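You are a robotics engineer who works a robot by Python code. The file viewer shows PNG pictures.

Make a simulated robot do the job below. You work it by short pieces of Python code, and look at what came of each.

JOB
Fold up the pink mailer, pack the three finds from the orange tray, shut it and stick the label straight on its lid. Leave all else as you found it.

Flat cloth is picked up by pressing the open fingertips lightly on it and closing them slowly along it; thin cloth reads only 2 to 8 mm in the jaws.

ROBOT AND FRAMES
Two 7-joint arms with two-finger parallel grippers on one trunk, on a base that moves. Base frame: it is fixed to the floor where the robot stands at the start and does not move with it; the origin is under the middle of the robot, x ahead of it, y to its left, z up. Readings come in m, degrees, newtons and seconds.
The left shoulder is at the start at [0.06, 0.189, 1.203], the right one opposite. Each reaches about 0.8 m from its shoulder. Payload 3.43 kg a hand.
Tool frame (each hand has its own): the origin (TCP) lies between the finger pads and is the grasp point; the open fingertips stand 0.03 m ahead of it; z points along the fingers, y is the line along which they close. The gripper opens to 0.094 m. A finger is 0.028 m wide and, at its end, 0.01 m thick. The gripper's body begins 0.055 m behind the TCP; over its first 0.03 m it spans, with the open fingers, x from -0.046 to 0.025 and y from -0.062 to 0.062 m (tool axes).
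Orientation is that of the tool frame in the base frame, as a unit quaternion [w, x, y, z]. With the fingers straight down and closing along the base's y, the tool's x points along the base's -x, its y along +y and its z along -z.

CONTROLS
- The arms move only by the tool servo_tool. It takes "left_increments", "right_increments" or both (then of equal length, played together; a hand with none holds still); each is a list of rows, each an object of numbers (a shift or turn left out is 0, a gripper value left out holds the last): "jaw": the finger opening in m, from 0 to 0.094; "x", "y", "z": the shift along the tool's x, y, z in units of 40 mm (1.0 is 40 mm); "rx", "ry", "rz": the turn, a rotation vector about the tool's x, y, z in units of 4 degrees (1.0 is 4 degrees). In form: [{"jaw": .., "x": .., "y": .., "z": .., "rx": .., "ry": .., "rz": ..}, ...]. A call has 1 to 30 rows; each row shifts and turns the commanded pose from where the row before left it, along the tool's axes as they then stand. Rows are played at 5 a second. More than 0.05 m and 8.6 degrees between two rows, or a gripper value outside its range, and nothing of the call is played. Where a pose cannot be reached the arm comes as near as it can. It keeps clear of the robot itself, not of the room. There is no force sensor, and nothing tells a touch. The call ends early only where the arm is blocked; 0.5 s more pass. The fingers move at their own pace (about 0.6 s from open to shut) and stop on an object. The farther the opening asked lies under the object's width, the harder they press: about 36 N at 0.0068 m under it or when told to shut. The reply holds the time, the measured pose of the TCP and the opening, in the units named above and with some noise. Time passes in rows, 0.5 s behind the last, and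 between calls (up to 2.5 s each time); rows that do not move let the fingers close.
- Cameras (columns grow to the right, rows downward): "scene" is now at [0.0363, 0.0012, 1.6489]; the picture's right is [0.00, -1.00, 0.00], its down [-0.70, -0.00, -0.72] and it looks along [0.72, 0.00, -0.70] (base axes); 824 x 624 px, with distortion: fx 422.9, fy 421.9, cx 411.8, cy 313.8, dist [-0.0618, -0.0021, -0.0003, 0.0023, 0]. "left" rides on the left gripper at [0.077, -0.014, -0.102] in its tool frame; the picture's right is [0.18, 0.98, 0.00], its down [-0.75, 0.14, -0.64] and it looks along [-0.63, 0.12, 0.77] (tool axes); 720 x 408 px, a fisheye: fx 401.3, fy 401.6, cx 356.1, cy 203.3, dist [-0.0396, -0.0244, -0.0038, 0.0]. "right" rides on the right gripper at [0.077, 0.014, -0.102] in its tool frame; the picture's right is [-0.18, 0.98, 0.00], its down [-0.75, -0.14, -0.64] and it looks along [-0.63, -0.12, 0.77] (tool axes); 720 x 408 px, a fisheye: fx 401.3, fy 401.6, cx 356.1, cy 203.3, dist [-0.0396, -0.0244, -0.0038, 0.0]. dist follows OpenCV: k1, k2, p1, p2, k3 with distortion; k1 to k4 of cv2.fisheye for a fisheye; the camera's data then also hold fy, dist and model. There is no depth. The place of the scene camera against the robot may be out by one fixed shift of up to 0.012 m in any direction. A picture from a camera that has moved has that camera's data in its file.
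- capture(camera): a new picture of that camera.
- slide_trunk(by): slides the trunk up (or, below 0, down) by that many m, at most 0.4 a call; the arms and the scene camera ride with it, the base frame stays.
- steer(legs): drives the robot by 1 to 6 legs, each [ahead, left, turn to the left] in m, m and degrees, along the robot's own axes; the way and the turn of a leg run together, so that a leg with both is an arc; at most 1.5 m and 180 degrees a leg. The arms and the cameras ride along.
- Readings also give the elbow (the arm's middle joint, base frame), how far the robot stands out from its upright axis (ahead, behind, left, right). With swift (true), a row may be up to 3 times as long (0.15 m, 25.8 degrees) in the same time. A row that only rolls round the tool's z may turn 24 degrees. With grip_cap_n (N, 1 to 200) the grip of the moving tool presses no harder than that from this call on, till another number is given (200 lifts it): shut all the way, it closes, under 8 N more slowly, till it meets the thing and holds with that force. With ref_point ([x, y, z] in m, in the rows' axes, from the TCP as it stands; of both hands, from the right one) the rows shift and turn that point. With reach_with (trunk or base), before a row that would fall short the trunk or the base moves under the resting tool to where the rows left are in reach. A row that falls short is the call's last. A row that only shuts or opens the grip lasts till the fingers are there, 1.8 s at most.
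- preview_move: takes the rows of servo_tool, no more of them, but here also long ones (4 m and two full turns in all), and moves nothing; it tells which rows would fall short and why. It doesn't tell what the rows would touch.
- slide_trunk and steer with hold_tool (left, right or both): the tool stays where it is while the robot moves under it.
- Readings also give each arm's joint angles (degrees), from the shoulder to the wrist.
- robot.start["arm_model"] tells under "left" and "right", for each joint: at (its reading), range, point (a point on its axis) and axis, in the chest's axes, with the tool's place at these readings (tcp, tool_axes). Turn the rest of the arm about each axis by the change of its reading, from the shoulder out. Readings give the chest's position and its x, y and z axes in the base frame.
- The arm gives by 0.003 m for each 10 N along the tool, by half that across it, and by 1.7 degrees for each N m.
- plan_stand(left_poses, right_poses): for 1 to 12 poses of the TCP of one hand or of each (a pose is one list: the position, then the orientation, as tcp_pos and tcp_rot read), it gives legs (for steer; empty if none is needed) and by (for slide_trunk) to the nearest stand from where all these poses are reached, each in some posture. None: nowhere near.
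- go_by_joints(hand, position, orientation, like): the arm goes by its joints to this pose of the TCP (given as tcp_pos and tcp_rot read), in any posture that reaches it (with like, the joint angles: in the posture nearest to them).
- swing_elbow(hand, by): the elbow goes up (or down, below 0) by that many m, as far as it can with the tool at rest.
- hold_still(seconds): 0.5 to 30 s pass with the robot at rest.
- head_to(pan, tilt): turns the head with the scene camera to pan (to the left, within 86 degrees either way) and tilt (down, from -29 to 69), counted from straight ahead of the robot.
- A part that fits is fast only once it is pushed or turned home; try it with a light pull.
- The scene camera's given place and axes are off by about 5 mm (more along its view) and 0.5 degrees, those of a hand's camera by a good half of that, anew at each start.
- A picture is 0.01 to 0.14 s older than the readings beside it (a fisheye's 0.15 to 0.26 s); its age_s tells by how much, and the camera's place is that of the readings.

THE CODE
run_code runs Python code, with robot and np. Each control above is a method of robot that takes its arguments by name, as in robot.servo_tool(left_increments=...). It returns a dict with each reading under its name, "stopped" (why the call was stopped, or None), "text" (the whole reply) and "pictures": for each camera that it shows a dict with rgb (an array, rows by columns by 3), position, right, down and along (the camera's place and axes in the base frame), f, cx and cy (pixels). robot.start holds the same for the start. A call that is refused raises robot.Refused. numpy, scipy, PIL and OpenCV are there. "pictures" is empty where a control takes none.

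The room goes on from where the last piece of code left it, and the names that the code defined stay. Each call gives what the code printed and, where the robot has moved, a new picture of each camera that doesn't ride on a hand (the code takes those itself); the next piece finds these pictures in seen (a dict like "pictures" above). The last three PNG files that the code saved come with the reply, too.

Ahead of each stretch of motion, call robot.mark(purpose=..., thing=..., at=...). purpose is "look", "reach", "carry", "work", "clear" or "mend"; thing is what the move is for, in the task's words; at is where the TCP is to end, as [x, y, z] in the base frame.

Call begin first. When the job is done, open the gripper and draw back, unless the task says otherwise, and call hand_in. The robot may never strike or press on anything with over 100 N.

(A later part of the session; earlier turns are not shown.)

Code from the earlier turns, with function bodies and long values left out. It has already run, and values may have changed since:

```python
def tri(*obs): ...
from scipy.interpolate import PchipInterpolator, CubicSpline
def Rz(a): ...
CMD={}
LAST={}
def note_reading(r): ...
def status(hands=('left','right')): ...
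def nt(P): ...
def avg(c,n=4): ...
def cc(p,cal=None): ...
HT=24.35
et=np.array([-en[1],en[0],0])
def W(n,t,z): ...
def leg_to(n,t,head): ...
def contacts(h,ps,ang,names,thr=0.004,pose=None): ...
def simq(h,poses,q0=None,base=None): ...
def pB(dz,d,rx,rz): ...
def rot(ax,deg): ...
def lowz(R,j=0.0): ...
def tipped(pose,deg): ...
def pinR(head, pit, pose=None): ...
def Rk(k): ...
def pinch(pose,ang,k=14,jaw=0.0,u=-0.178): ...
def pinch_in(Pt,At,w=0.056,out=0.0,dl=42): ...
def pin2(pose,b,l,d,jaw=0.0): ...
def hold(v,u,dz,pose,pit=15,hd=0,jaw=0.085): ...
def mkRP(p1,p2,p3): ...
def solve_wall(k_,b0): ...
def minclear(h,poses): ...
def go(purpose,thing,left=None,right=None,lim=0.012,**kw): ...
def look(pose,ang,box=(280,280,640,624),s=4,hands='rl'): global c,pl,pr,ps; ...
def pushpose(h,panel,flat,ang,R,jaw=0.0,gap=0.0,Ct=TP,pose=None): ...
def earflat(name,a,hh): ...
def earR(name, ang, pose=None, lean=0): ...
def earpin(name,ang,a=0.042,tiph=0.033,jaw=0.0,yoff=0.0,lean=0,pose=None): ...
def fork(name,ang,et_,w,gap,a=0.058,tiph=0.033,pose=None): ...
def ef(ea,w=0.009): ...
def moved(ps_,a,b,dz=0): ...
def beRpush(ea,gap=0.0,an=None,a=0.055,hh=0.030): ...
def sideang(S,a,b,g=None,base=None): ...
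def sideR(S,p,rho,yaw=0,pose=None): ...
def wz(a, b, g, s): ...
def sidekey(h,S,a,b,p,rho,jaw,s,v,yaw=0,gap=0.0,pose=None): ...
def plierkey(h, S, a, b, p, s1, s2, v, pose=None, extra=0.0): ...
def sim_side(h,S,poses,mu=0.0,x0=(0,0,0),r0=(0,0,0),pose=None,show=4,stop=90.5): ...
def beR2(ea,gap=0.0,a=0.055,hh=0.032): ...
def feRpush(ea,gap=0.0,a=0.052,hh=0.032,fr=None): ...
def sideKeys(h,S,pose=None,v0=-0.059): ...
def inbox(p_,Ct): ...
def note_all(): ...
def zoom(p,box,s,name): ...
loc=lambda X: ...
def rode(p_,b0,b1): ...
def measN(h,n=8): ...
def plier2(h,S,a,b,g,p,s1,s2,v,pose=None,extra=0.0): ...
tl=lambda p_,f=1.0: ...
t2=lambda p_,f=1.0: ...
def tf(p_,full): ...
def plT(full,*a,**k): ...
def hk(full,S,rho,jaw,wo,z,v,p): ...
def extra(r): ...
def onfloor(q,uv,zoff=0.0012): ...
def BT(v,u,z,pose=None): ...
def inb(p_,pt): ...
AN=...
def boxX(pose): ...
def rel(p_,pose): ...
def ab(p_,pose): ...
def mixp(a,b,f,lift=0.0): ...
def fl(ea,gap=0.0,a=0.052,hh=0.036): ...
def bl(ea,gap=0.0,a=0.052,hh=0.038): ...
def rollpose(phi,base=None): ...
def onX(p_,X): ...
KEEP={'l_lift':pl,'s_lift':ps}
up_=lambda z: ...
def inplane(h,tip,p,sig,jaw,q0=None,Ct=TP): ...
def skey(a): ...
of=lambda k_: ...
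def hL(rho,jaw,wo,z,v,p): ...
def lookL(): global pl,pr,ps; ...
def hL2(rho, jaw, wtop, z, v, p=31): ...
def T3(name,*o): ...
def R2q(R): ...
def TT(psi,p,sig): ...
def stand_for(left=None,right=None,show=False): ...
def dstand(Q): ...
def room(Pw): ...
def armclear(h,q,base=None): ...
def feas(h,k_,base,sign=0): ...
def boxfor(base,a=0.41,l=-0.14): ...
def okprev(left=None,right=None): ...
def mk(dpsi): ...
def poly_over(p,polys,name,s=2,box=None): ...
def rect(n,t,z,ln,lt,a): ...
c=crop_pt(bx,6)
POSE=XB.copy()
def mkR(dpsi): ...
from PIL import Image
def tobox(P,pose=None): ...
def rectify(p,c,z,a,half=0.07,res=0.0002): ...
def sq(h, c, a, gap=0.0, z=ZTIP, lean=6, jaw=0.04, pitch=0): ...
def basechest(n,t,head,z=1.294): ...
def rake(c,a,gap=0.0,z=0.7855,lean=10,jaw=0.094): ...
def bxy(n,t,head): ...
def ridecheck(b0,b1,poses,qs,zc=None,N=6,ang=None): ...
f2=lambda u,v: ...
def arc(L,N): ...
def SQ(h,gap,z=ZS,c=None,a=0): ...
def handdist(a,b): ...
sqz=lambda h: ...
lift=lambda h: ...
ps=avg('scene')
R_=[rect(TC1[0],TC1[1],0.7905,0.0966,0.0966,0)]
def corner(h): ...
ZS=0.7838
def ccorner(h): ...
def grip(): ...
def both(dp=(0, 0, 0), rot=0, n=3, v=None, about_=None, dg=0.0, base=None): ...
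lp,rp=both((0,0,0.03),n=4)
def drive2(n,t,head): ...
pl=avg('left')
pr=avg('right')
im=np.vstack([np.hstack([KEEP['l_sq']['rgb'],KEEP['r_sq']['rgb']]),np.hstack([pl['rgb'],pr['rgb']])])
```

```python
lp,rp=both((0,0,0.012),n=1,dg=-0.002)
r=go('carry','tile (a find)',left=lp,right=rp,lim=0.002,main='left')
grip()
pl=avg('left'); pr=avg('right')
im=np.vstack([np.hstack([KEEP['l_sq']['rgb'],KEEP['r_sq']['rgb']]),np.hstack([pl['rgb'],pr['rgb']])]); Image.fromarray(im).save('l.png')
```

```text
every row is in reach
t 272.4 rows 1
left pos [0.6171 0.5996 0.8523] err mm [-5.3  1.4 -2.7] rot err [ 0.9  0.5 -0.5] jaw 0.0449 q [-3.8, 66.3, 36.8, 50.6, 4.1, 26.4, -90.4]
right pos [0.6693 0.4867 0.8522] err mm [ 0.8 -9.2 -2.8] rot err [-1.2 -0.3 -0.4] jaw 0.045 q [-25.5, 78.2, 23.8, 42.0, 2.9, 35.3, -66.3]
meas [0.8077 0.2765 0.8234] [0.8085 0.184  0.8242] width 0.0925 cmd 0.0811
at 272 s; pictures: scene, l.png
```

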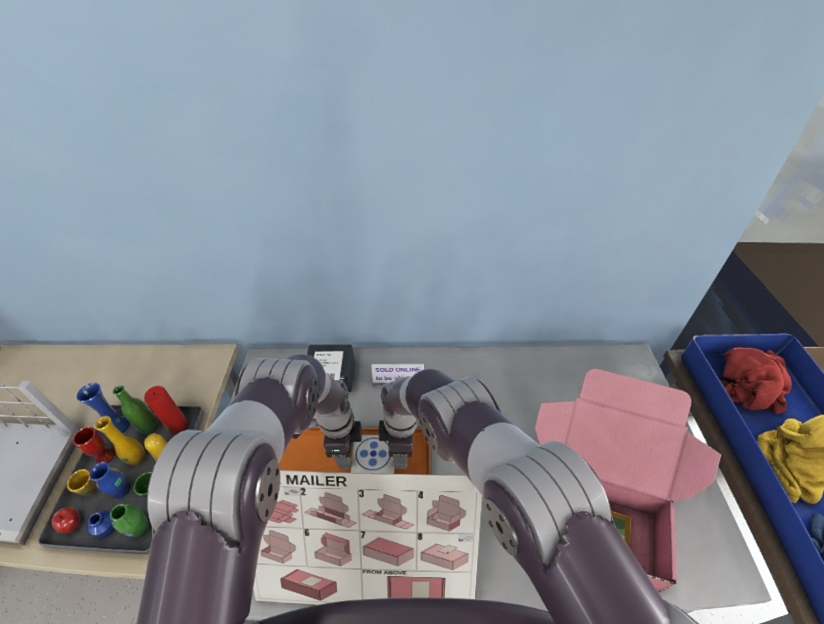

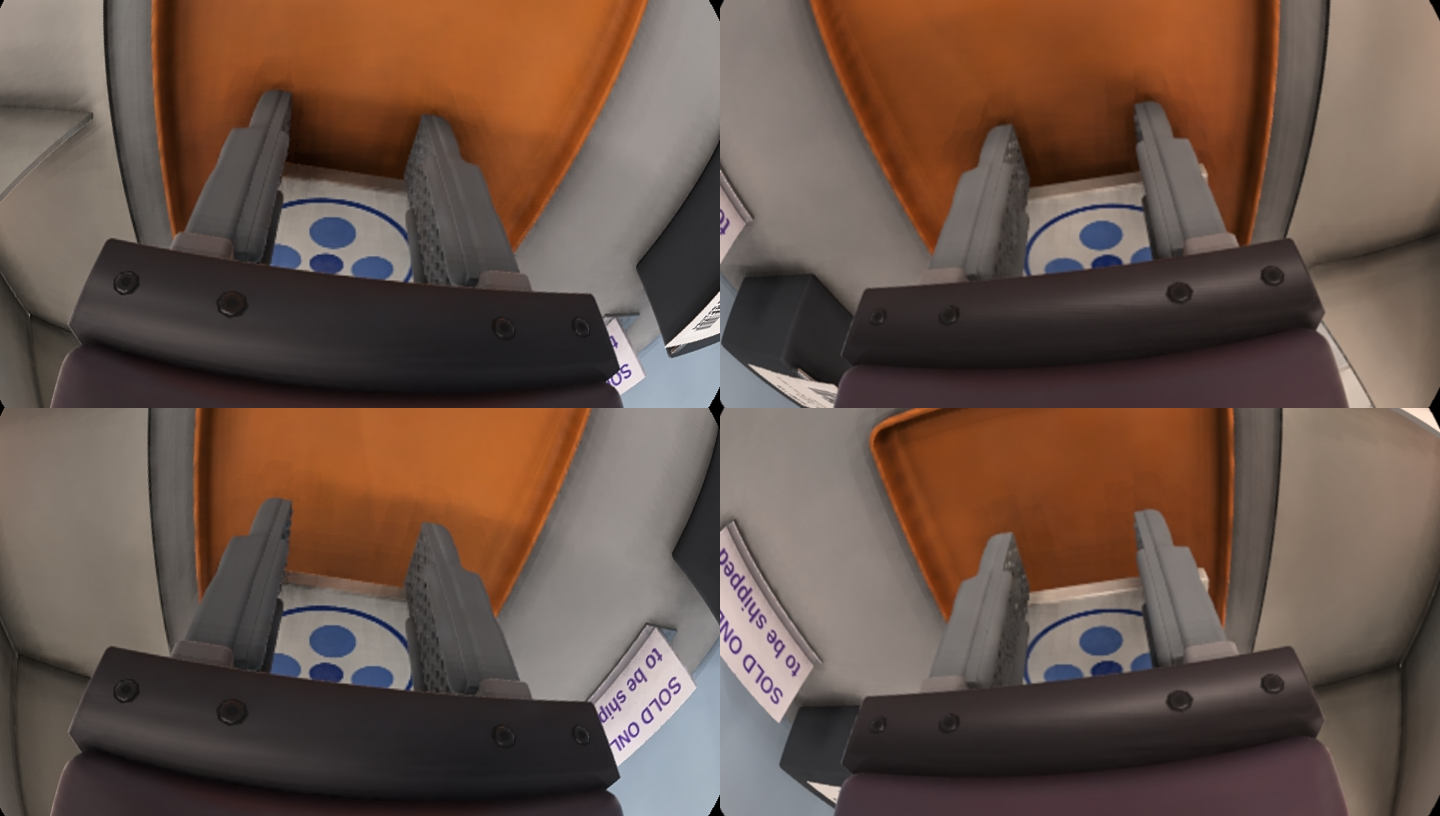

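```python
def bothpath(wps,v=0.03,dg=0.0):
    # wps: list of (offset vector, turn) from the present commanded poses
    L0,R0_=CMD['left'],CMD['right']; c0=(L0[0]+R0_[0])/2
    ax=(L0[0]-R0_[0]); ax[2]=0; ax/=np.linalg.norm(ax)
    Pp=np.array([[0,0,0,0]]+[list(w[0])+[w[1]] for w in wps],float)
    s=np.r_[0,np.cumsum(np.linalg.norm(np.diff(Pp[:,:3],axis=0),axis=1))]; F=PchipInterpolator(s,Pp)
    n=int(np.ceil(s[-1]/v))+2; wt=np.ones(n); wt[0]=0.3; wt[1]=0.7; wt[-1]=0.3; wt[-2]=0.7; f=np.cumsum(wt)/wt.sum(); o=[[],[]]
    for x in f:
        q=F(min(x*s[-1],s[-1])); Rr=Rz(q[3])
        for k,(P_,sg) in enumerate(((L0,1),(R0_,-1))): o[k].append((c0+Rr@(P_[0]+sg*ax*dg*min(1,3*x)-c0)+q[:3],Rr@P_[1],P_[2]))
    return o
lp,rp=bothpath([(W(-0.002,-0.025,0.06),0),(W(-0.008,-0.11,0.12),0),(W(-0.012,-0.21,0.137),0)],v=0.025,dg=0.001)
QQ={}
for h,s in (('left',lp),('right',rp)):
    Q,wst=simq(h,s); QQ[h]=Q[-1]; print(h,wst,len(s))
    for i in list(range(0,len(Q),3))+[len(Q)-1]:
        x=s[i]; print(np.round(nt(x[0]),3),np.round(Q[i]),round(armclear(h,Q[i])['sheet'],3),{k:round(v,3) for k,v in minclear(h,[x]).items() if v<0.06},contacts(h,x,AN,['lid','dustL','tuck'],0.05))
P2=(0.296,0.0155,-19.5)
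b0=np.array(LAST['robot x, y, heading']); b1=bxy(*P2)
ridecheck(b0,b1,{'left':lp[-1],'right':rp[-1]},QQ)
print(tobox((rode(lp[-1],b0,b1)[0]+rode(rp[-1],b0,b1)[0])/2))
print(okprev(left=lp,right=rp))
```

```text
left 0.09779653005494122 13
[0.814 0.287 0.863] [ -4.  66.  36.  50.   6.  28. -92.] 0.093 {('table', 'finger'): 0.056} {}
[0.811 0.259 0.921] [ -7.  54.  38.  58.   6.  29. -88.] 0.101 {} {}
[0.807 0.199 0.967] [-15.  48.  37.  61.   5.  33. -80.] 0.11 {} {}
[0.803 0.13  0.987] [-23.  49.  34.  59.   5.  37. -71.] 0.117 {} {}
[0.802 0.079 0.992] [-29.  53.  30.  54.   4.  41. -65.] 0.119 {} {}
[0.802 0.079 0.992] [-29.  53.  30.  54.   4.  41. -65.] 0.119 {} {}
right 0.09236201141144941 13
[0.813 0.174 0.863] [-25.  78.  23.  41.   5.  36. -68.] 0.091 {('table', 'finger'): 0.056} {}
[0.811 0.145 0.921] [-22.  63.  29.  53.   5.  34. -71.] 0.104 {} {}
[0.807 0.085 0.967] [-16.  49.  34.  63.   5.  32. -79.] 0.113 {} {}
[0.803 0.016 0.987] [ -7.  43.  37.  69.   6.  31. -88.] 0.12 {} {}
[ 0.802 -0.035  0.992] [ -1.  41.  37.  70.   6.  31. -94.] 0.133 {} {}
[ 0.802 -0.035  0.992] [ -1.  41.  37.  70.   6.  31. -94.] 0.133 {} {}
0.0 [('l', [0.8, 0.08, 0.99], 0.124, {}, {}), ('r', [0.8, -0.03, 0.99], 0.139, {}, {})]
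0.2 [('l', [0.79, 0.02, 0.99], 0.12, {}, {}), ('r', [0.79, -0.09, 0.99], 0.157, {}, {})]
0.4 [('l', [0.78, -0.04, 0.99], 0.122, {}, {}), ('r', [0.77, -0.15, 0.99], 0.188, {}, {})]
0.6 [('l', [0.77, -0.09, 0.99], 0.141, {}, {}), ('r', [0.75, -0.21, 0.99], 0.226, {}, {})]
0.8 [('l', [0.76, -0.15, 0.99], 0.174, {}, {}), ('r', [0.73, -0.26, 0.99], 0.269, {}, {})]
1.0 [('l', [0.74, -0.21, 0.99], 0.213, {}, {}), ('r', [0.7, -0.31, 0.99], 0.315, {}, {})]
[0.0788 0.019  0.212 ]
True
at 272 s; pictures: scene
```

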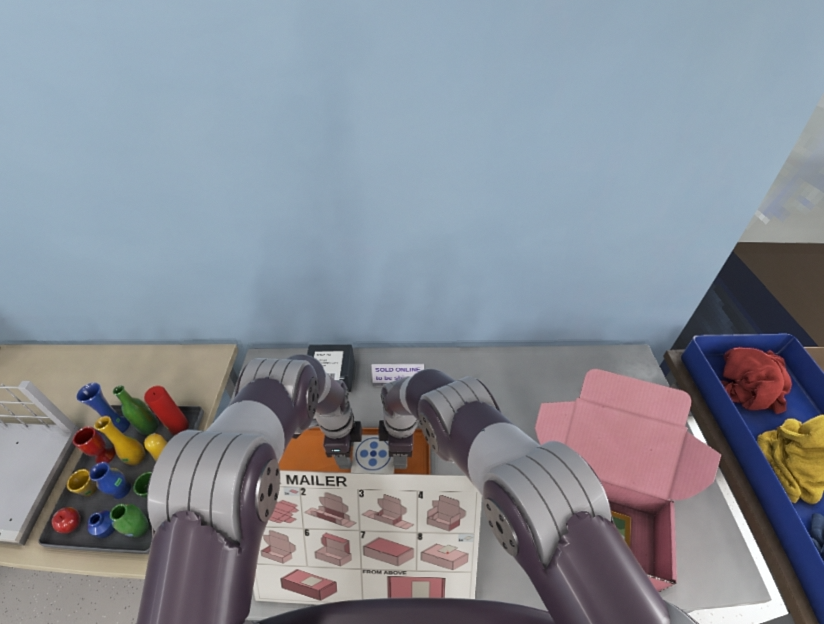

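```python
lp,rp=bothpath([(W(-0.003,-0.025,0.052),0),(W(-0.014,-0.11,0.102),0),(W(-0.026,-0.215,0.117),0)],v=0.022,dg=0.001)
r=go('carry','tile (a find)',left=lp,right=rp,lim=0.02,main='left')
grip()
pl=avg('left'); pr=avg('right')
im=np.vstack([np.hstack([KEEP['l_sq']['rgb'],KEEP['r_sq']['rgb']]),np.hstack([pl['rgb'],pr['rgb']])]); Image.fromarray(im).save('l.png')
```

```text
every row is in reach
t 275.6 rows 14
left pos [0.6821 0.3945 0.9706] err mm [-4.9  2.  -1.4] rot err [0.8 1.  0.2] jaw 0.0454 q [-30.0, 53.1, 32.2, 56.4, 3.1, 37.8, -62.3]
right pos [0.7359 0.2811 0.9718] err mm [ 2.  -7.3 -0.2] rot err [-0.5 -0.6  0.2] jaw 0.045 q [0.5, 40.3, 40.2, 73.0, 5.2, 26.2, -95.2]
meas [0.7833 0.0631 0.94  ] [ 0.7856 -0.0315  0.9426] width 0.0945 cmd 0.0831
at 276 s; pictures: scene, l.png
```

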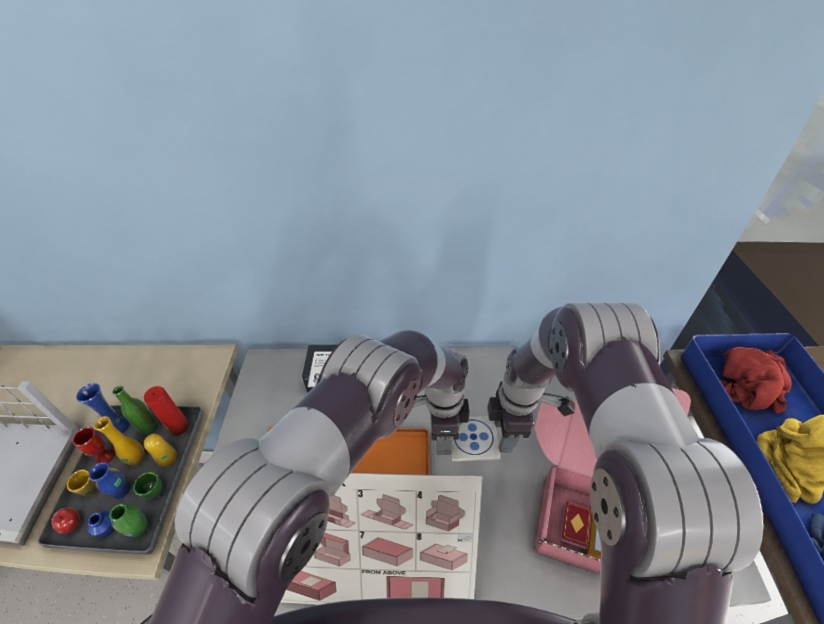

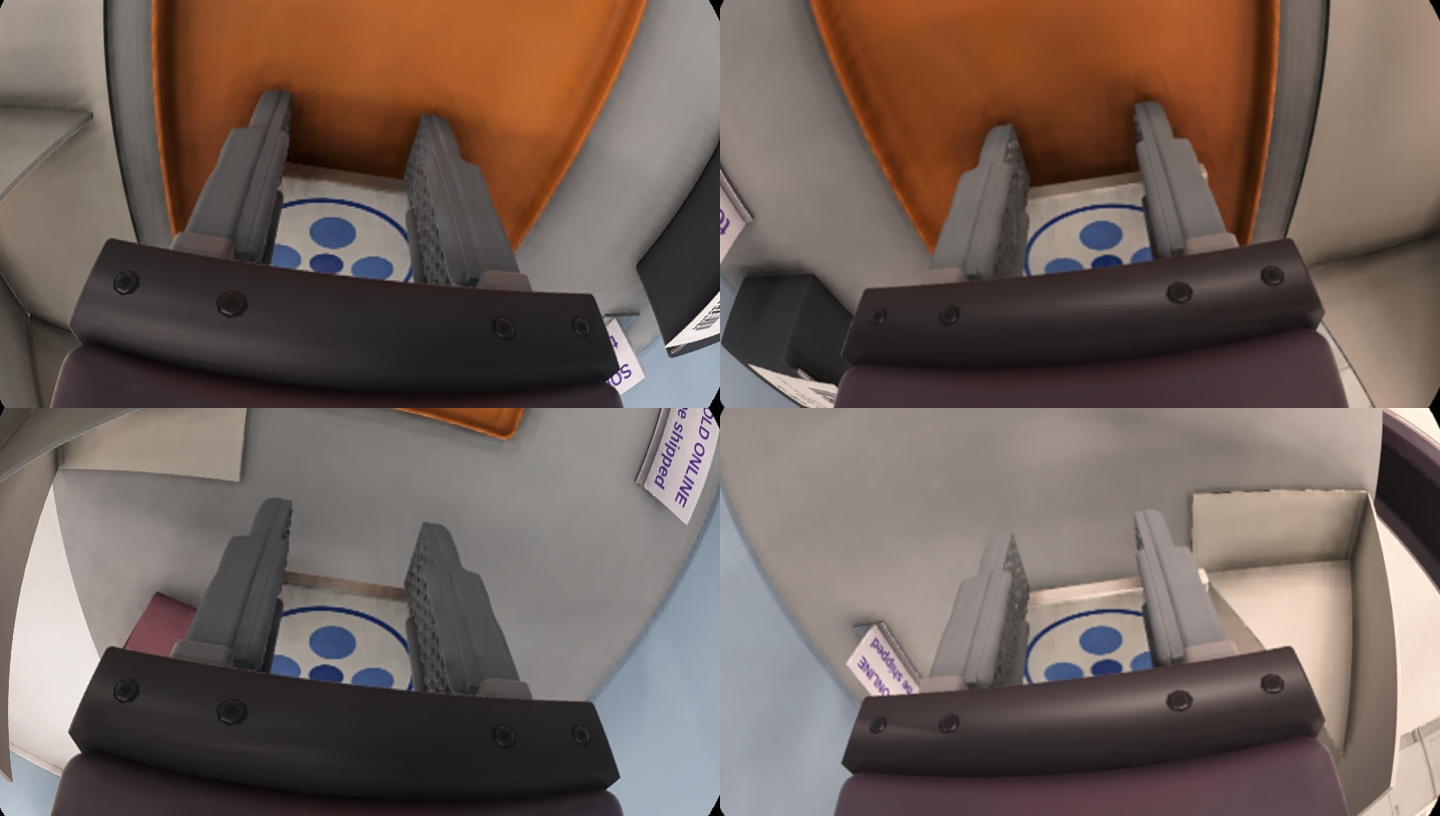

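```python
P2=(0.296,0.0155,-20.5)
b0=np.array(LAST['robot x, y, heading']); b1=bxy(*P2)
ridecheck(b0,b1,{'left':CMD['left'],'right':CMD['right']},{h:np.array(LAST[h+'_joint angles']) for h in ('left','right')})
robot.mark(purpose='carry',thing='tile (a find)',at=list(map(float,rode(CMD['left'],b0,b1)[0])))
r=drive2(P2[0],P2[1],HT+P2[2]); grip()
look(POSE,AN,box=(380,330,620,560),s=6)
print(tobox((W(*corner('left'))+W(*corner('right')))/2))
```

```text
0.0 [('l', [0.79, 0.07, 0.97], 0.098, {}, {}), ('r', [0.79, -0.04, 0.97], 0.12, {}, {})]
0.2 [('l', [0.78, 0.02, 0.97], 0.093, {}, {}), ('r', [0.77, -0.1, 0.97], 0.144, {}, {})]
0.4 [('l', [0.77, -0.04, 0.97], 0.097, {}, {}), ('r', [0.75, -0.16, 0.97], 0.179, {}, {})]
0.6 [('l', [0.76, -0.1, 0.97], 0.122, {}, {}), ('r', [0.73, -0.21, 0.97], 0.222, {}, {})]
0.8 [('l', [0.74, -0.16, 0.97], 0.159, {}, {}), ('r', [0.71, -0.27, 0.97], 0.268, {}, {})]
1.0 [('l', [0.72, -0.21, 0.97], 0.203, {}, {}), ('r', [0.68, -0.32, 0.97], 0.316, {}, {})]
stopped None base [0.2936 0.0153 0.    ] -20.75 chest z 1.2932 1.2918
left pos [0.7429 0.1062 0.9693] err mm [-1.3  7.2 -2.7] rot err [1.  0.6 0.3] jaw 0.0454 q [-30.1, 53.1, 32.2, 56.4, 3.1, 37.8, -62.4]
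right pos [ 0.7521 -0.0172  0.974 ] err mm [ 1.1 -2.2  2. ] rot err [-0.7 -0.3  0.4] jaw 0.045 q [0.5, 40.3, 40.1, 73.0, 5.0, 26.3, -94.9]
meas [ 0.7146 -0.2207  0.9393] [ 0.6818 -0.3106  0.9421] width 0.0957 cmd 0.0831
[0.0585 0.0062 0.1607]
at 279 s; pictures: scene, s.png, r.png, l.png
```

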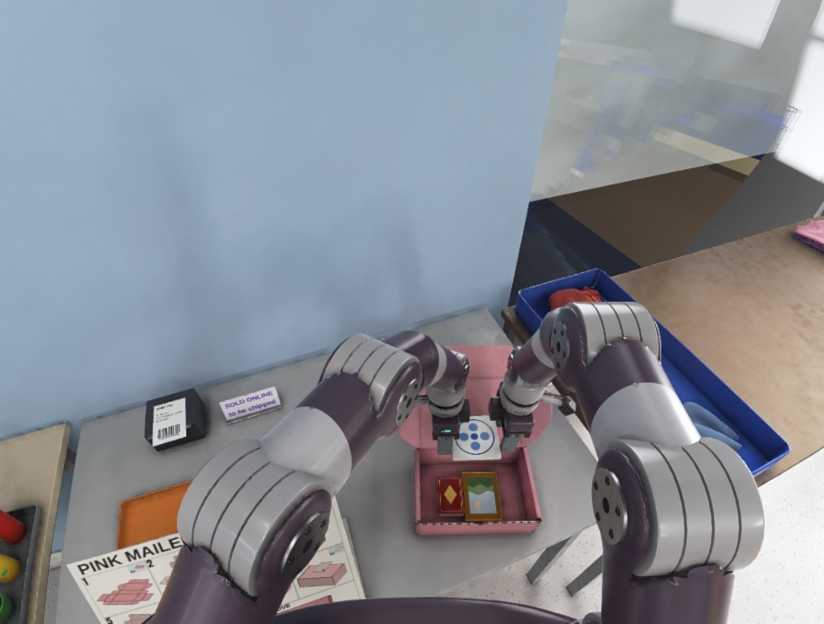

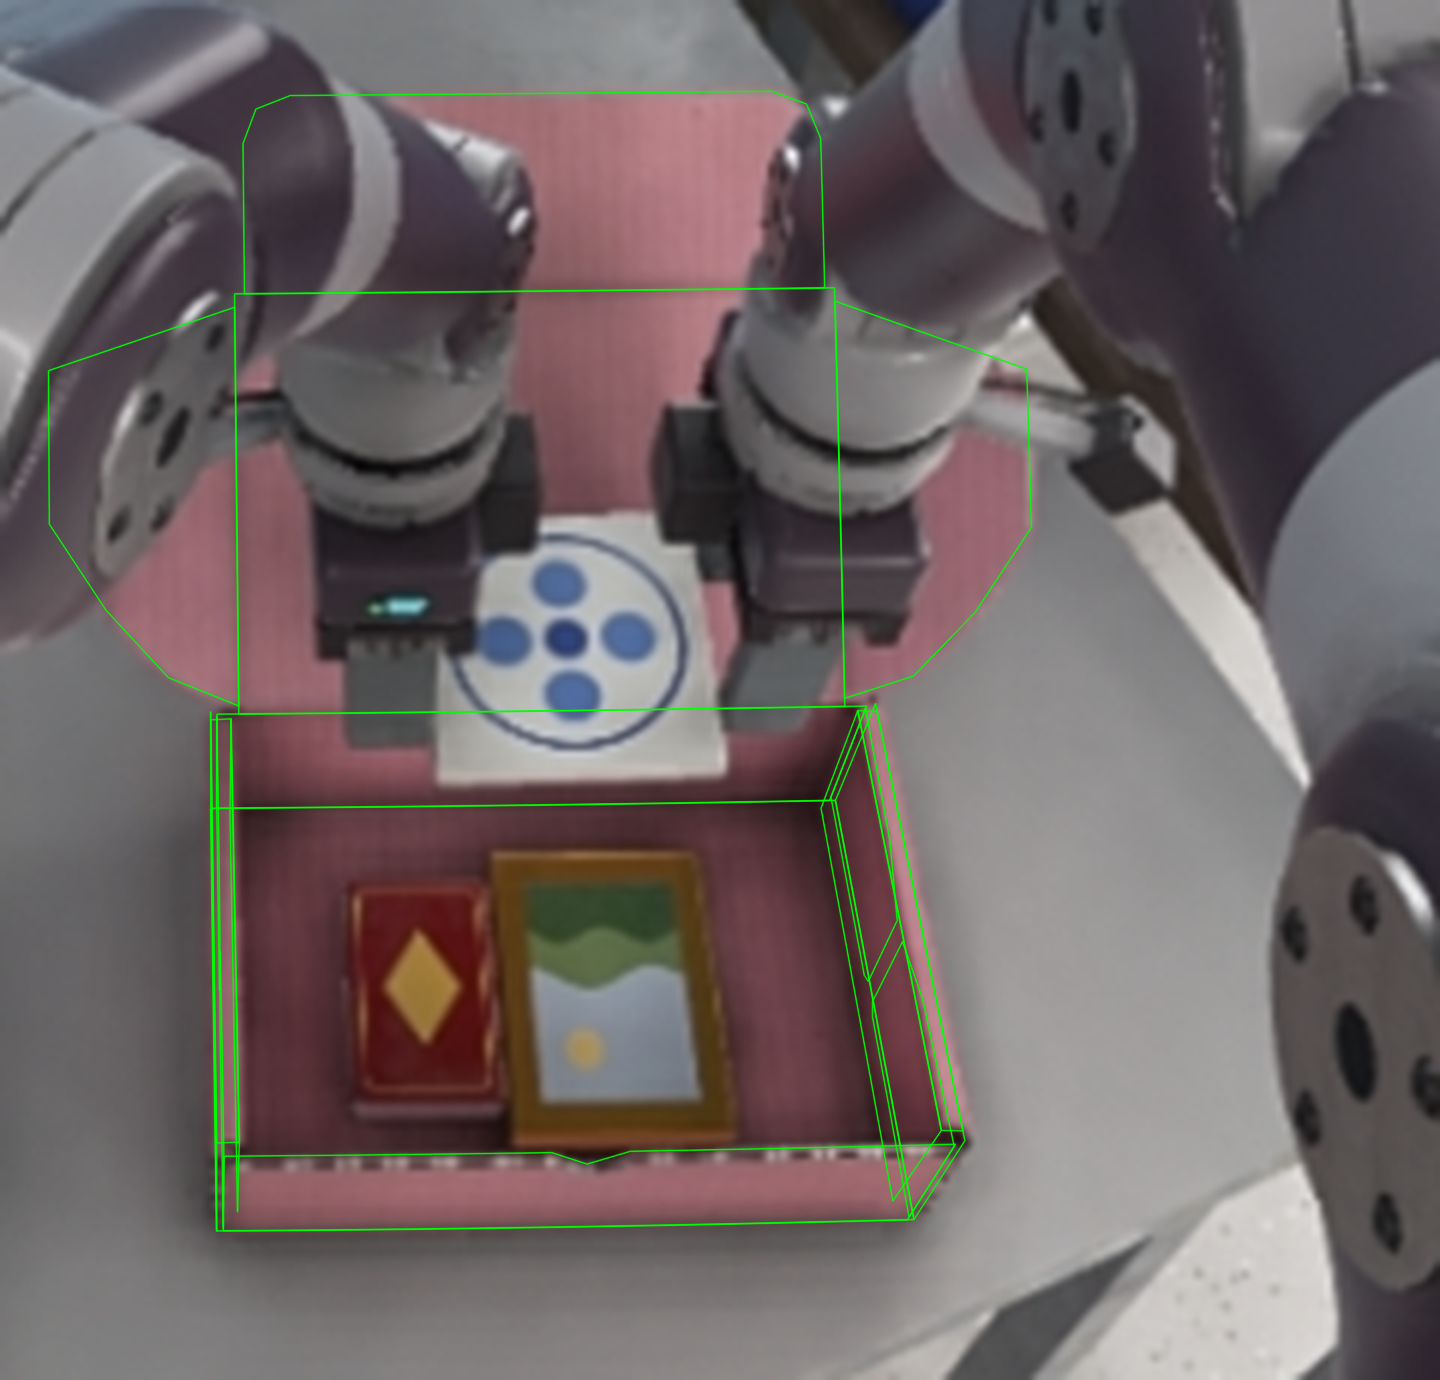

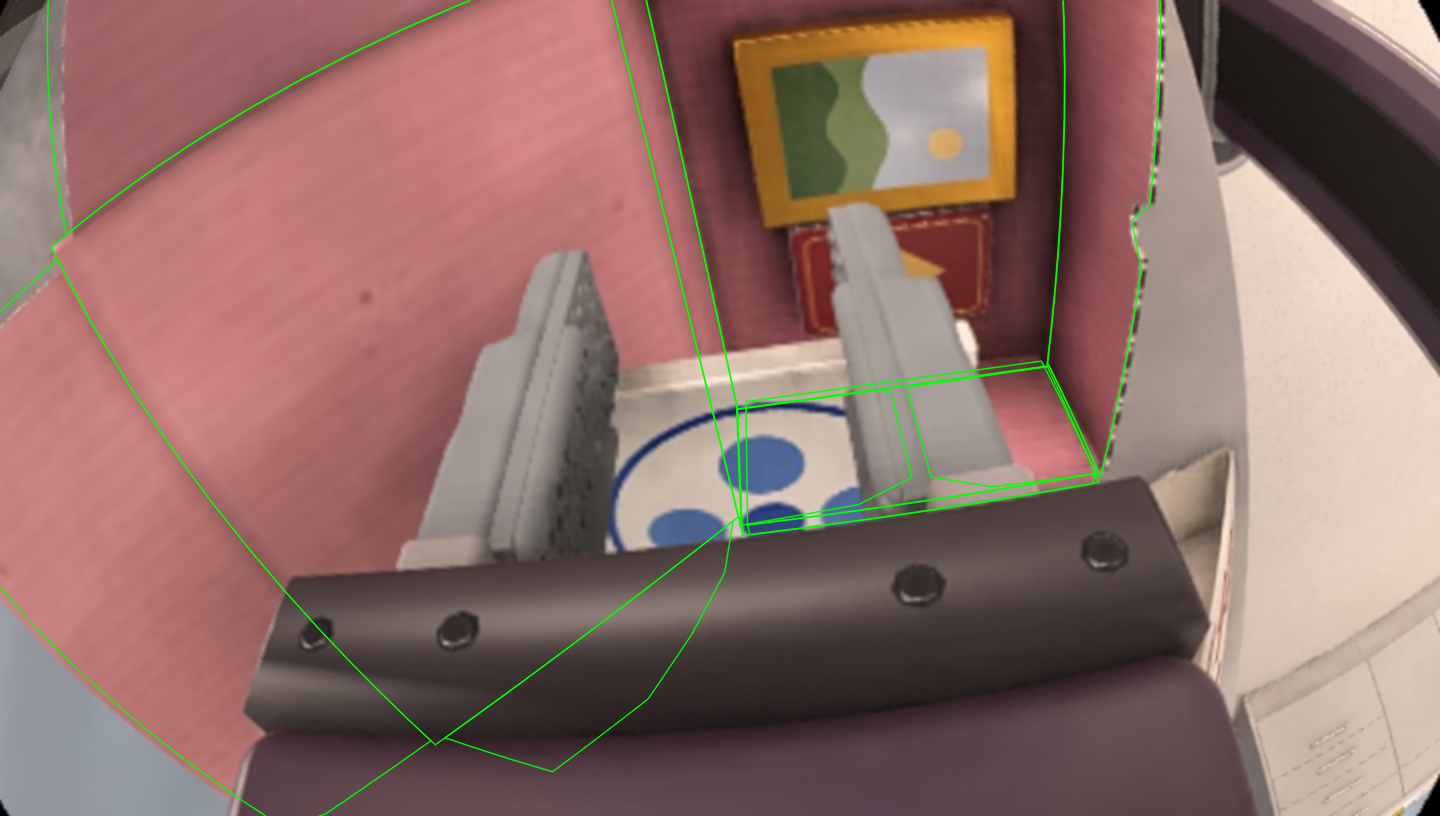

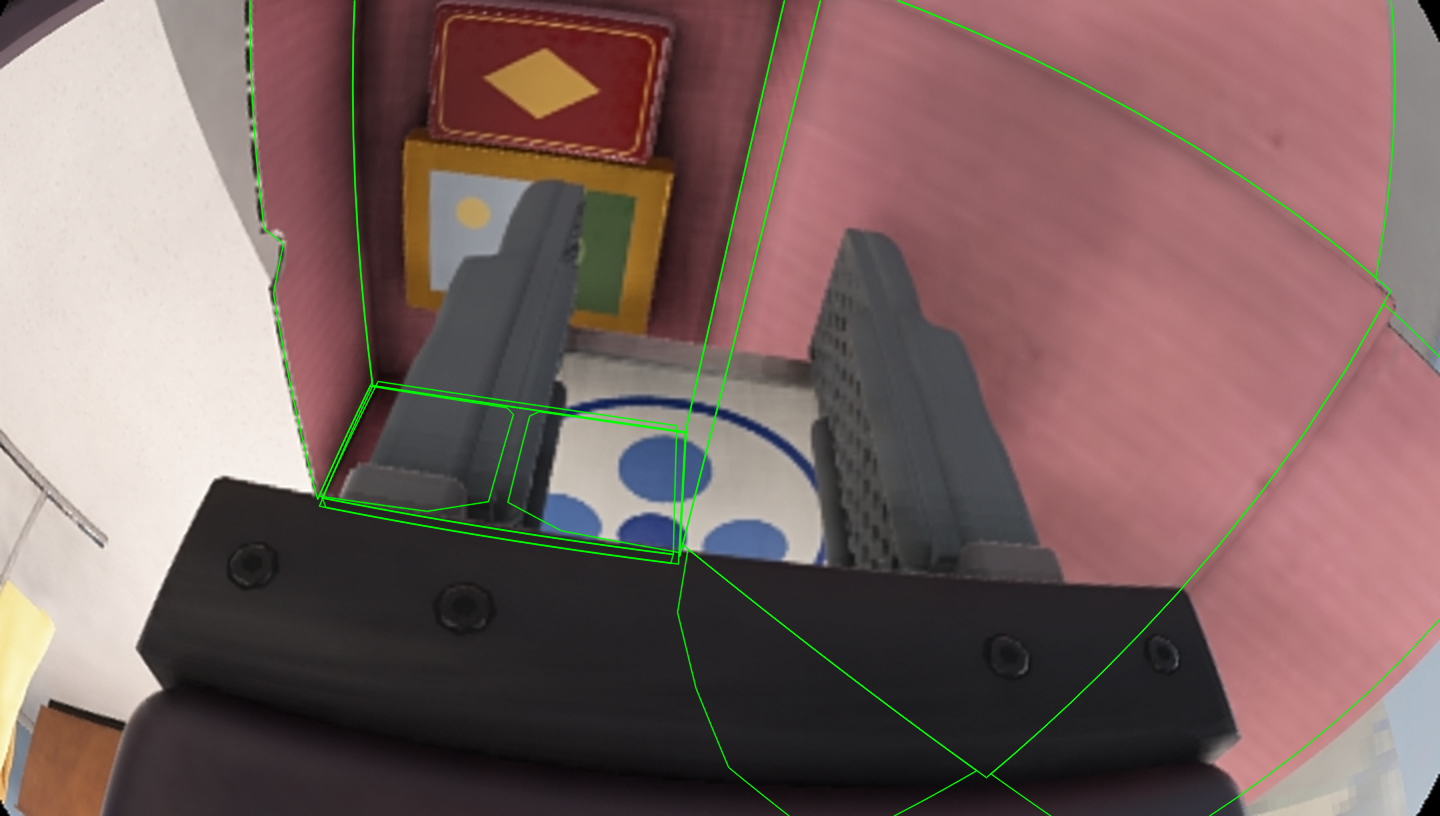

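```python
L_,R2,S_=cc(pl),cc(pr),cc(ps)
for nm,o in (('sun',[(L_,f2(473,213)),(R2,f2(945,143)),(S_,c(585,1049))]),('frame FL',[(L_,f2(405,141)),(R2,f2(1014,199))]),('frame BL',[(L_,f2(673,171)),(R2,f2(768,228))]),('diamond front',[(L_,f2(484,77)),(R2,f2(945,270)),(S_,c(426,1044))]),('diamond back',[(L_,f2(599,90)),(S_,c(419,930))]),('tile centre',[(L_,f2(651,531)),(R2,f2(774,519)),(S_,c(566,639))])):
    X,e=tri(*[(q,*uv) for q,uv in o]); print(nm,np.round(tobox(X),4),e)
print([np.round(tobox(W(*corner(h))),4) for h in ('left','right')],[np.round(tobox(W(*ccorner(h))),4) for h in ('left','right')])
```

```text
sun [-0.0224 -0.011   0.0147] [0.0005, 0.0004, 0.0004]
frame FL [-0.0514  0.0175  0.0142] [0.0005, 0.0005]
frame BL [0.0514 0.018  0.013 ] [0.001, 0.001]
diamond front [-0.0204  0.0468  0.0165] [0.0006, 0.0004, 0.0005]
diamond back [0.022  0.0465 0.0164] [0.0005, 0.0005]
tile centre [0.0572 0.0044 0.1705] [0.0015, 0.0011, 0.0016]
[array([0.058 , 0.054 , 0.1593]), array([ 0.059 , -0.0416,  0.1621])] [array([0.0604, 0.0438, 0.1628]), array([ 0.06  , -0.0393,  0.1628])]
at 279 s; pictures: none, as the robot has not moved
```

```python
Rb=Rz(POSE[3])
lp,rp=bothpath([(Rb@np.array([-0.042,0,-0.035]),0),(Rb@np.array([-0.055,0,-0.085]),0),(Rb@np.array([-0.055,0,-0.134]),0)],v=0.022)
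for h,s in (('left',lp),('right',rp)): print([contacts(h,x,AN,['lid','dustL','dustR','outL','outR','topL','topR','inL','inR','front','back'],0.015) for x in s[::2]+[s[-1]]])
r=go('carry','tile (a find)',left=lp,right=rp,lim=0.01,main='left')
grip(); print([np.round(tobox(W(*corner(h))),4) for h in ('left','right')])
look(POSE,AN,box=(380,330,620,560),s=6)
```

```text
[{}, {}, {}, {}, {}, {}]
[{}, {}, {}, {}, {}, {}]
every row is in reach
t 281.4 rows 10
left pos [0.6877 0.1057 0.837 ] err mm [-1.6 10.3 -1. ] rot err [1.  0.5 0.3] jaw 0.0454 q [-33.6, 69.1, 35.9, 50.5, 4.6, 23.9, -60.6]
right pos [ 0.6961 -0.0188  0.836 ] err mm [-0.  -0.2 -2. ] rot err [-0.5 -0.2  0.4] jaw 0.045 q [0.6, 57.6, 47.6, 64.1, 13.2, 10.7, -103.6]
meas [ 0.664  -0.2015  0.8064] [ 0.6315 -0.2896  0.8071] width 0.0939 cmd 0.0831
[array([0.0039, 0.0542, 0.0264]), array([ 0.0045, -0.0398,  0.0271])]
at 281 s; pictures: scene, s.png, r.png, l.png
```

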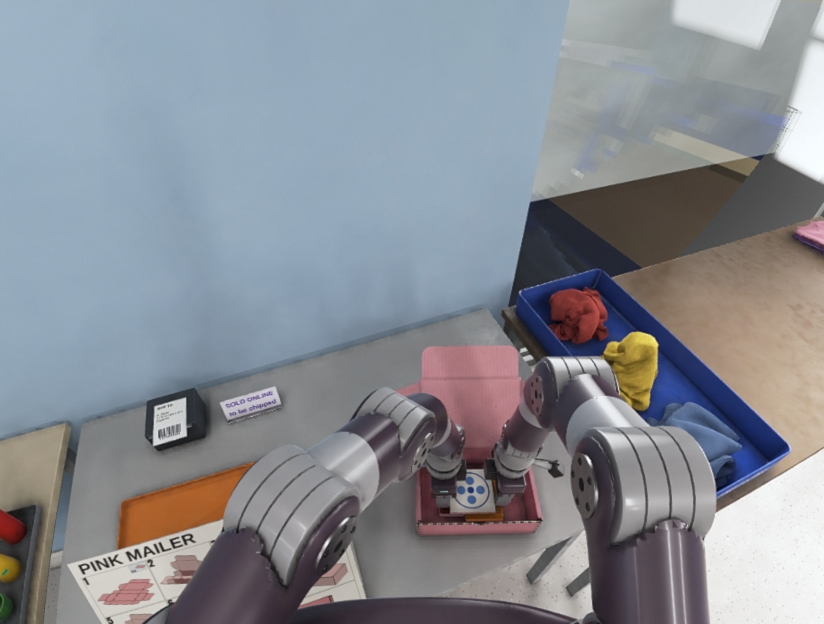

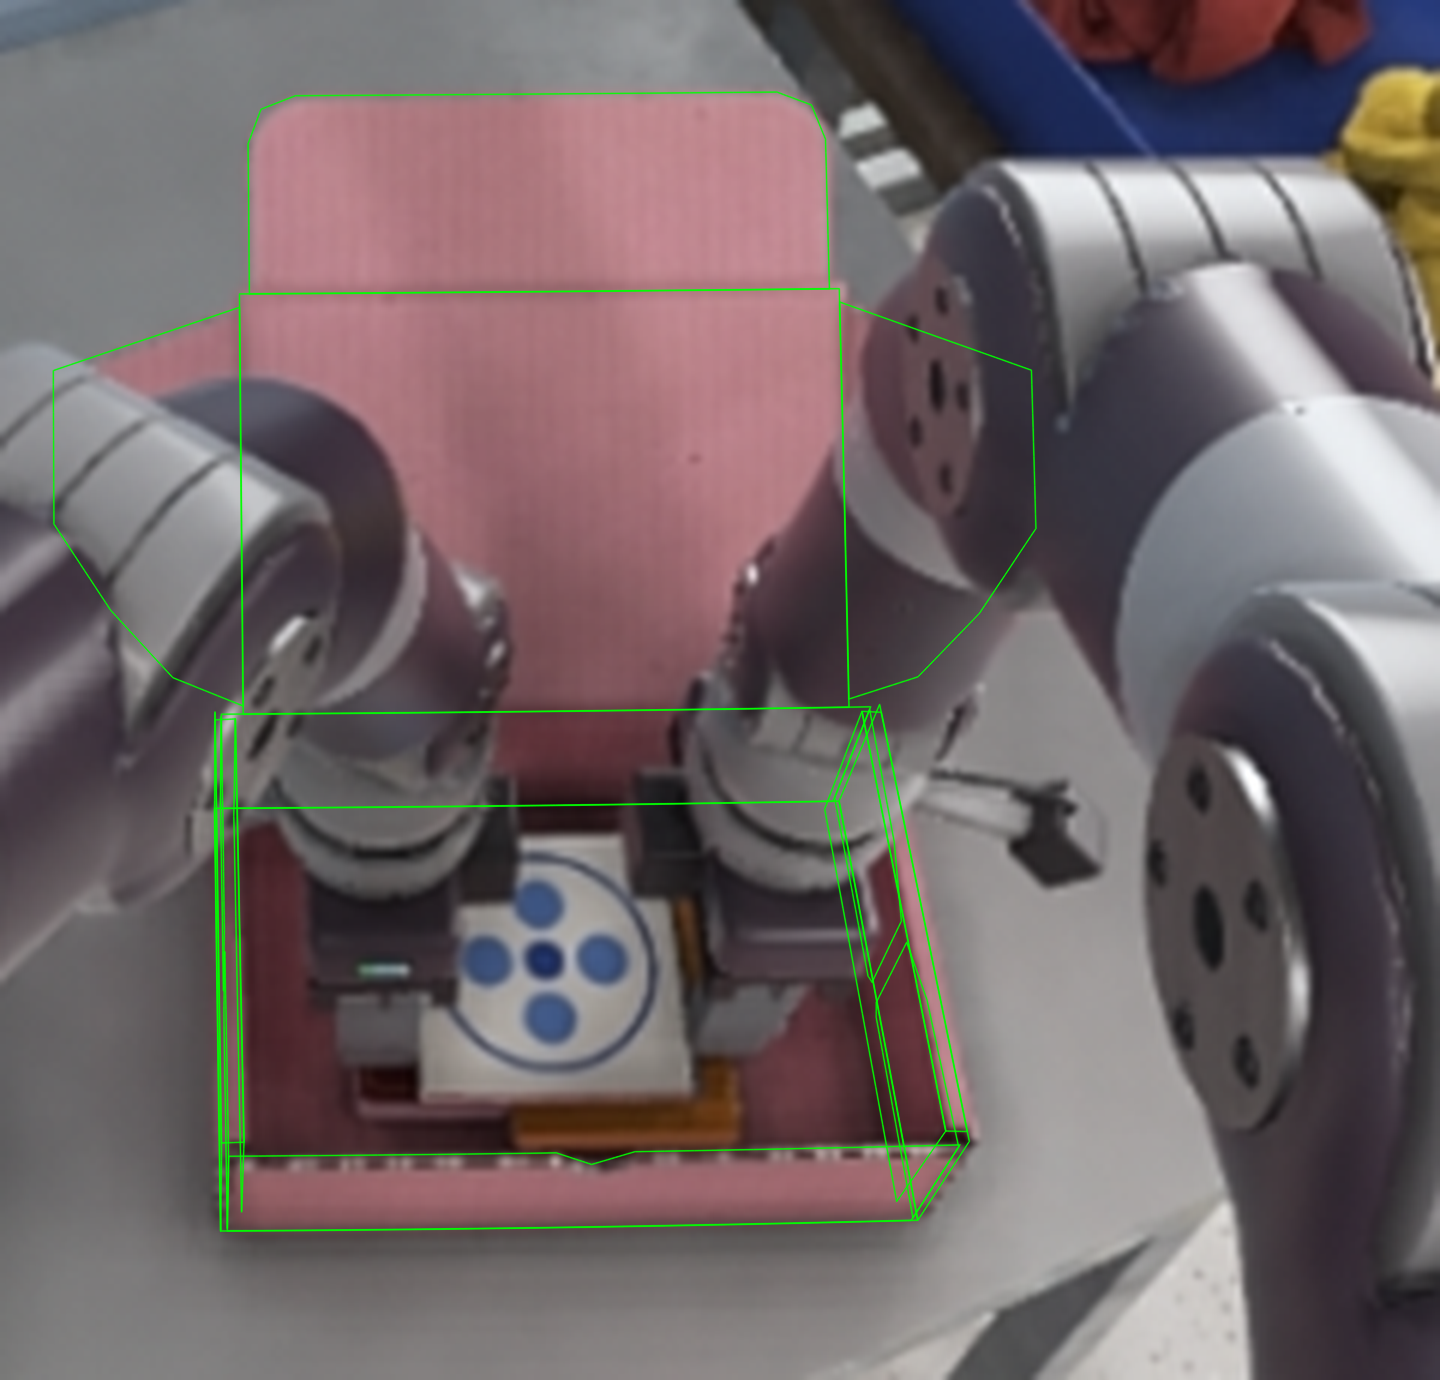

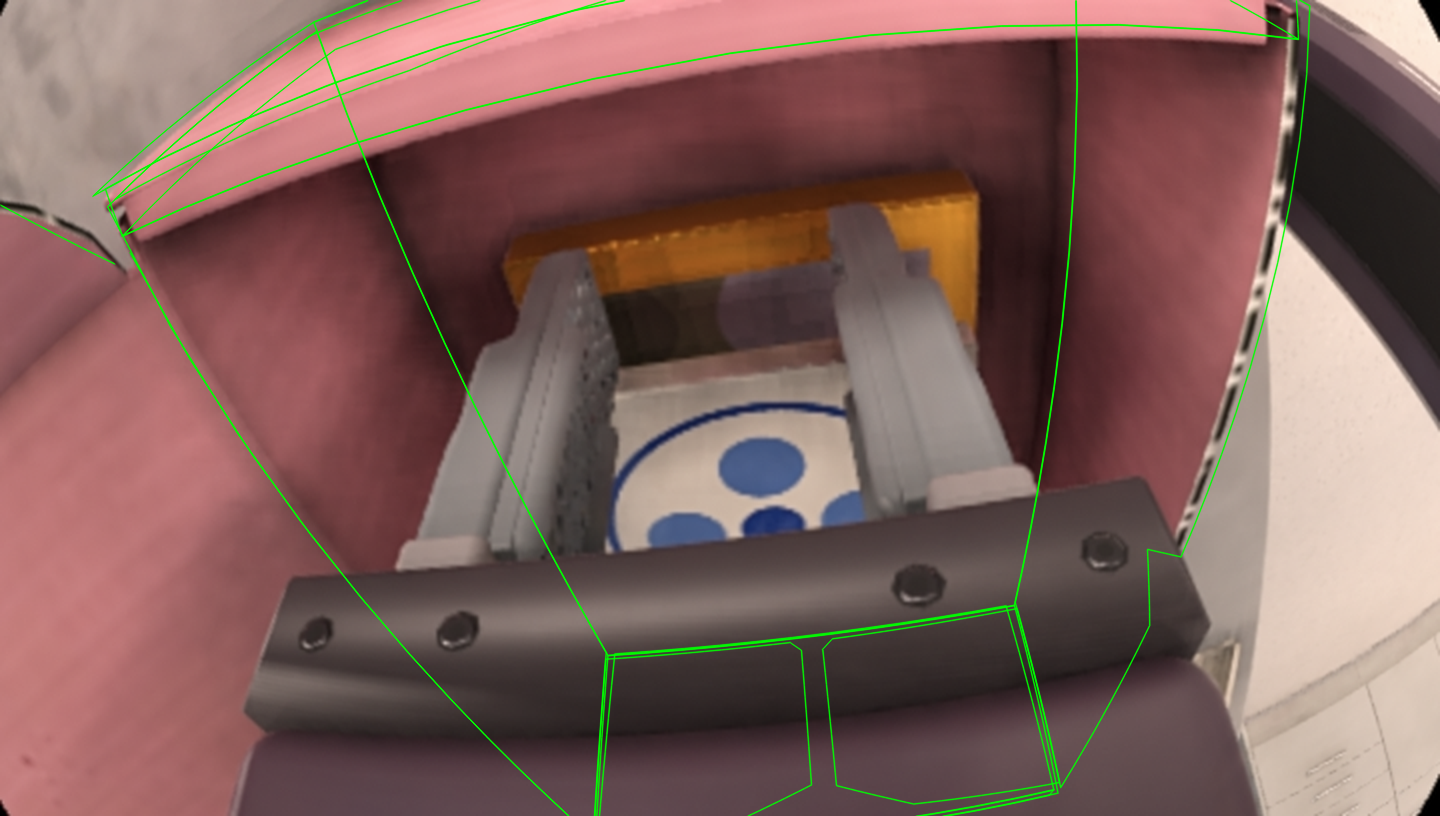

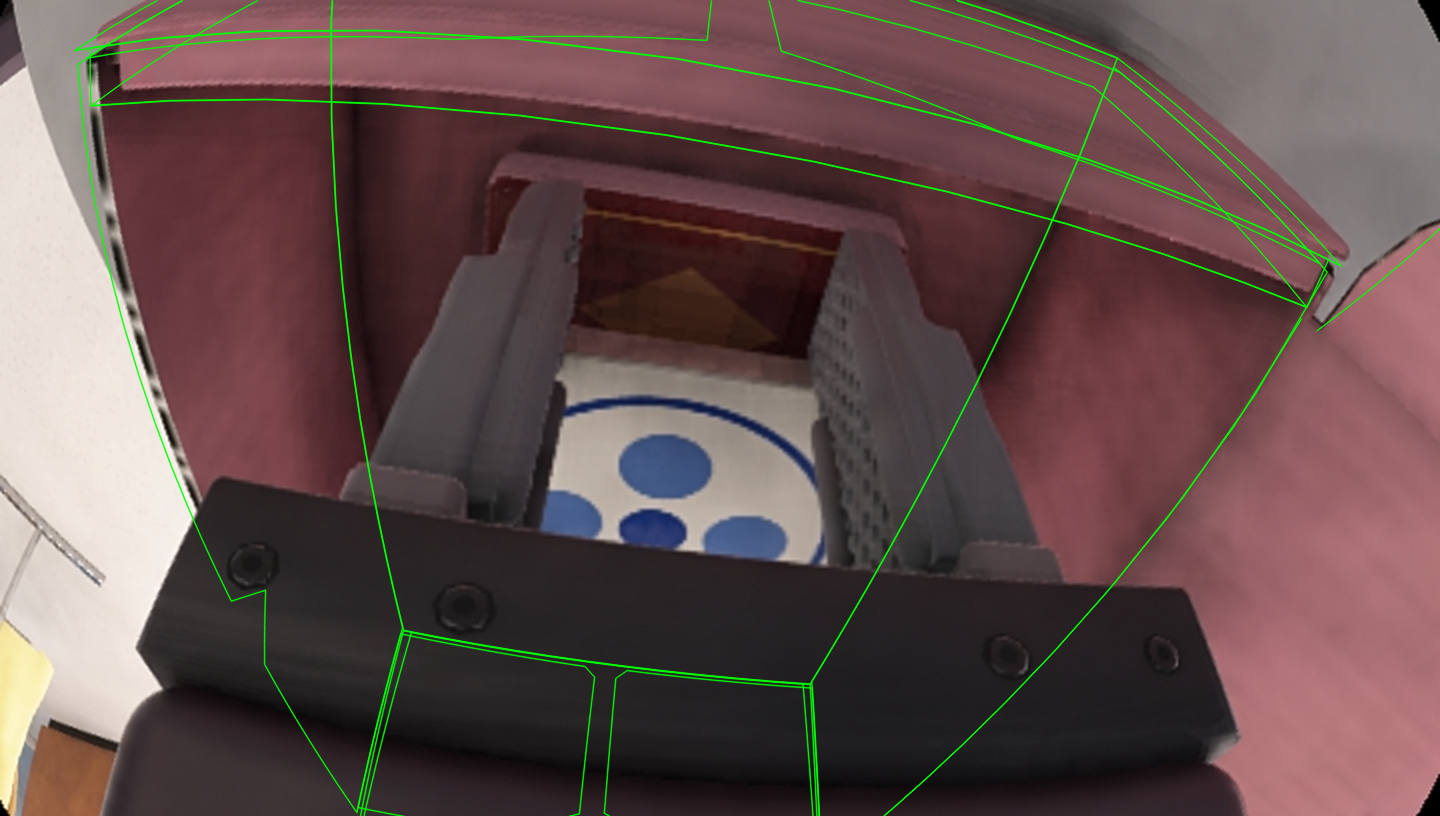

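```python
def sh(P_,dv,du,dz,j=None): return (P_[0]+Rb@np.array([dv,du,dz]),P_[1],P_[2] if j is None else j)
L0,R0_=CMD['left'],CMD['right']
lp=[sh(L0,0,0,-0.005),sh(L0,0,0,-0.0075)]; rp=[sh(R0_,0,0,-0.006),sh(R0_,0,0,-0.0095)]
r=go('carry','tile (a find)',left=lp,right=rp,lim=0.005,main='left')
print([np.round(tobox(W(*corner(h))),4) for h in ('left','right')])
if r and not r['stopped']:
    L0,R0_=CMD['left'],CMD['right']
    lp=[sh(L0,0,0.006,0),sh(L0,0,0.012,0),sh(L0,0,0.017,0.001),sh(L0,0,0.019,0.015),sh(L0,0,0.02,0.045),sh(L0,0,0.022,0.075)]
    rp=[sh(R0_,0,-0.003,0),sh(R0_,0,-0.006,0),sh(R0_,0,-0.011,0.001),sh(R0_,0,-0.013,0.015),sh(R0_,0,-0.014,0.045),sh(R0_,0,-0.016,0.077)]
    r=go('clear','tile (a find)',left=lp,right=rp,lim=0.005,main='left')
look(POSE,AN,box=(380,330,620,560),s=6)
print([np.round(tobox(W(*corner(h))),4) for h in ('left','right')])
```

```text
every row is in reach
t 282.2 rows 2
left pos [0.6867 0.1062 0.8301] err mm [-2.6 10.8 -0.4] rot err [1.2 0.5 0.4] jaw 0.0454 q [-33.6, 70.7, 35.4, 49.4, 4.4, 23.8, -60.3]
right pos [ 0.6957 -0.0192  0.8278] err mm [-0.4 -0.6 -0.7] rot err [-0.6 -0.4  0.4] jaw 0.0458 q [0.6, 59.9, 47.0, 62.5, 12.9, 10.6, -103.4]
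[array([0.0042, 0.0546, 0.0209]), array([ 0.0057, -0.0394,  0.018 ])]
every row is in reach
t 283.8 rows 6
left pos [0.6857 0.1207 0.9061] err mm [-2.2  3.3  0.6] rot err [-0.  0.  0.] jaw 0.0451 q [-31.6, 52.8, 40.9, 62.1, 6.5, 22.8, -64.5]
right pos [ 0.6951 -0.0322  0.9054] err mm [-2.1  2.3 -0.1] rot err [ 0.2 -0.1  0. ] jaw 0.045 q [3.2, 43.0, 50.2, 73.4, 13.3, 13.7, -105.8]
[array([0.0036, 0.0694, 0.0953]), array([ 0.0021, -0.0535,  0.0939])]
at 284 s; pictures: scene, s.png, r.png, l.png
```

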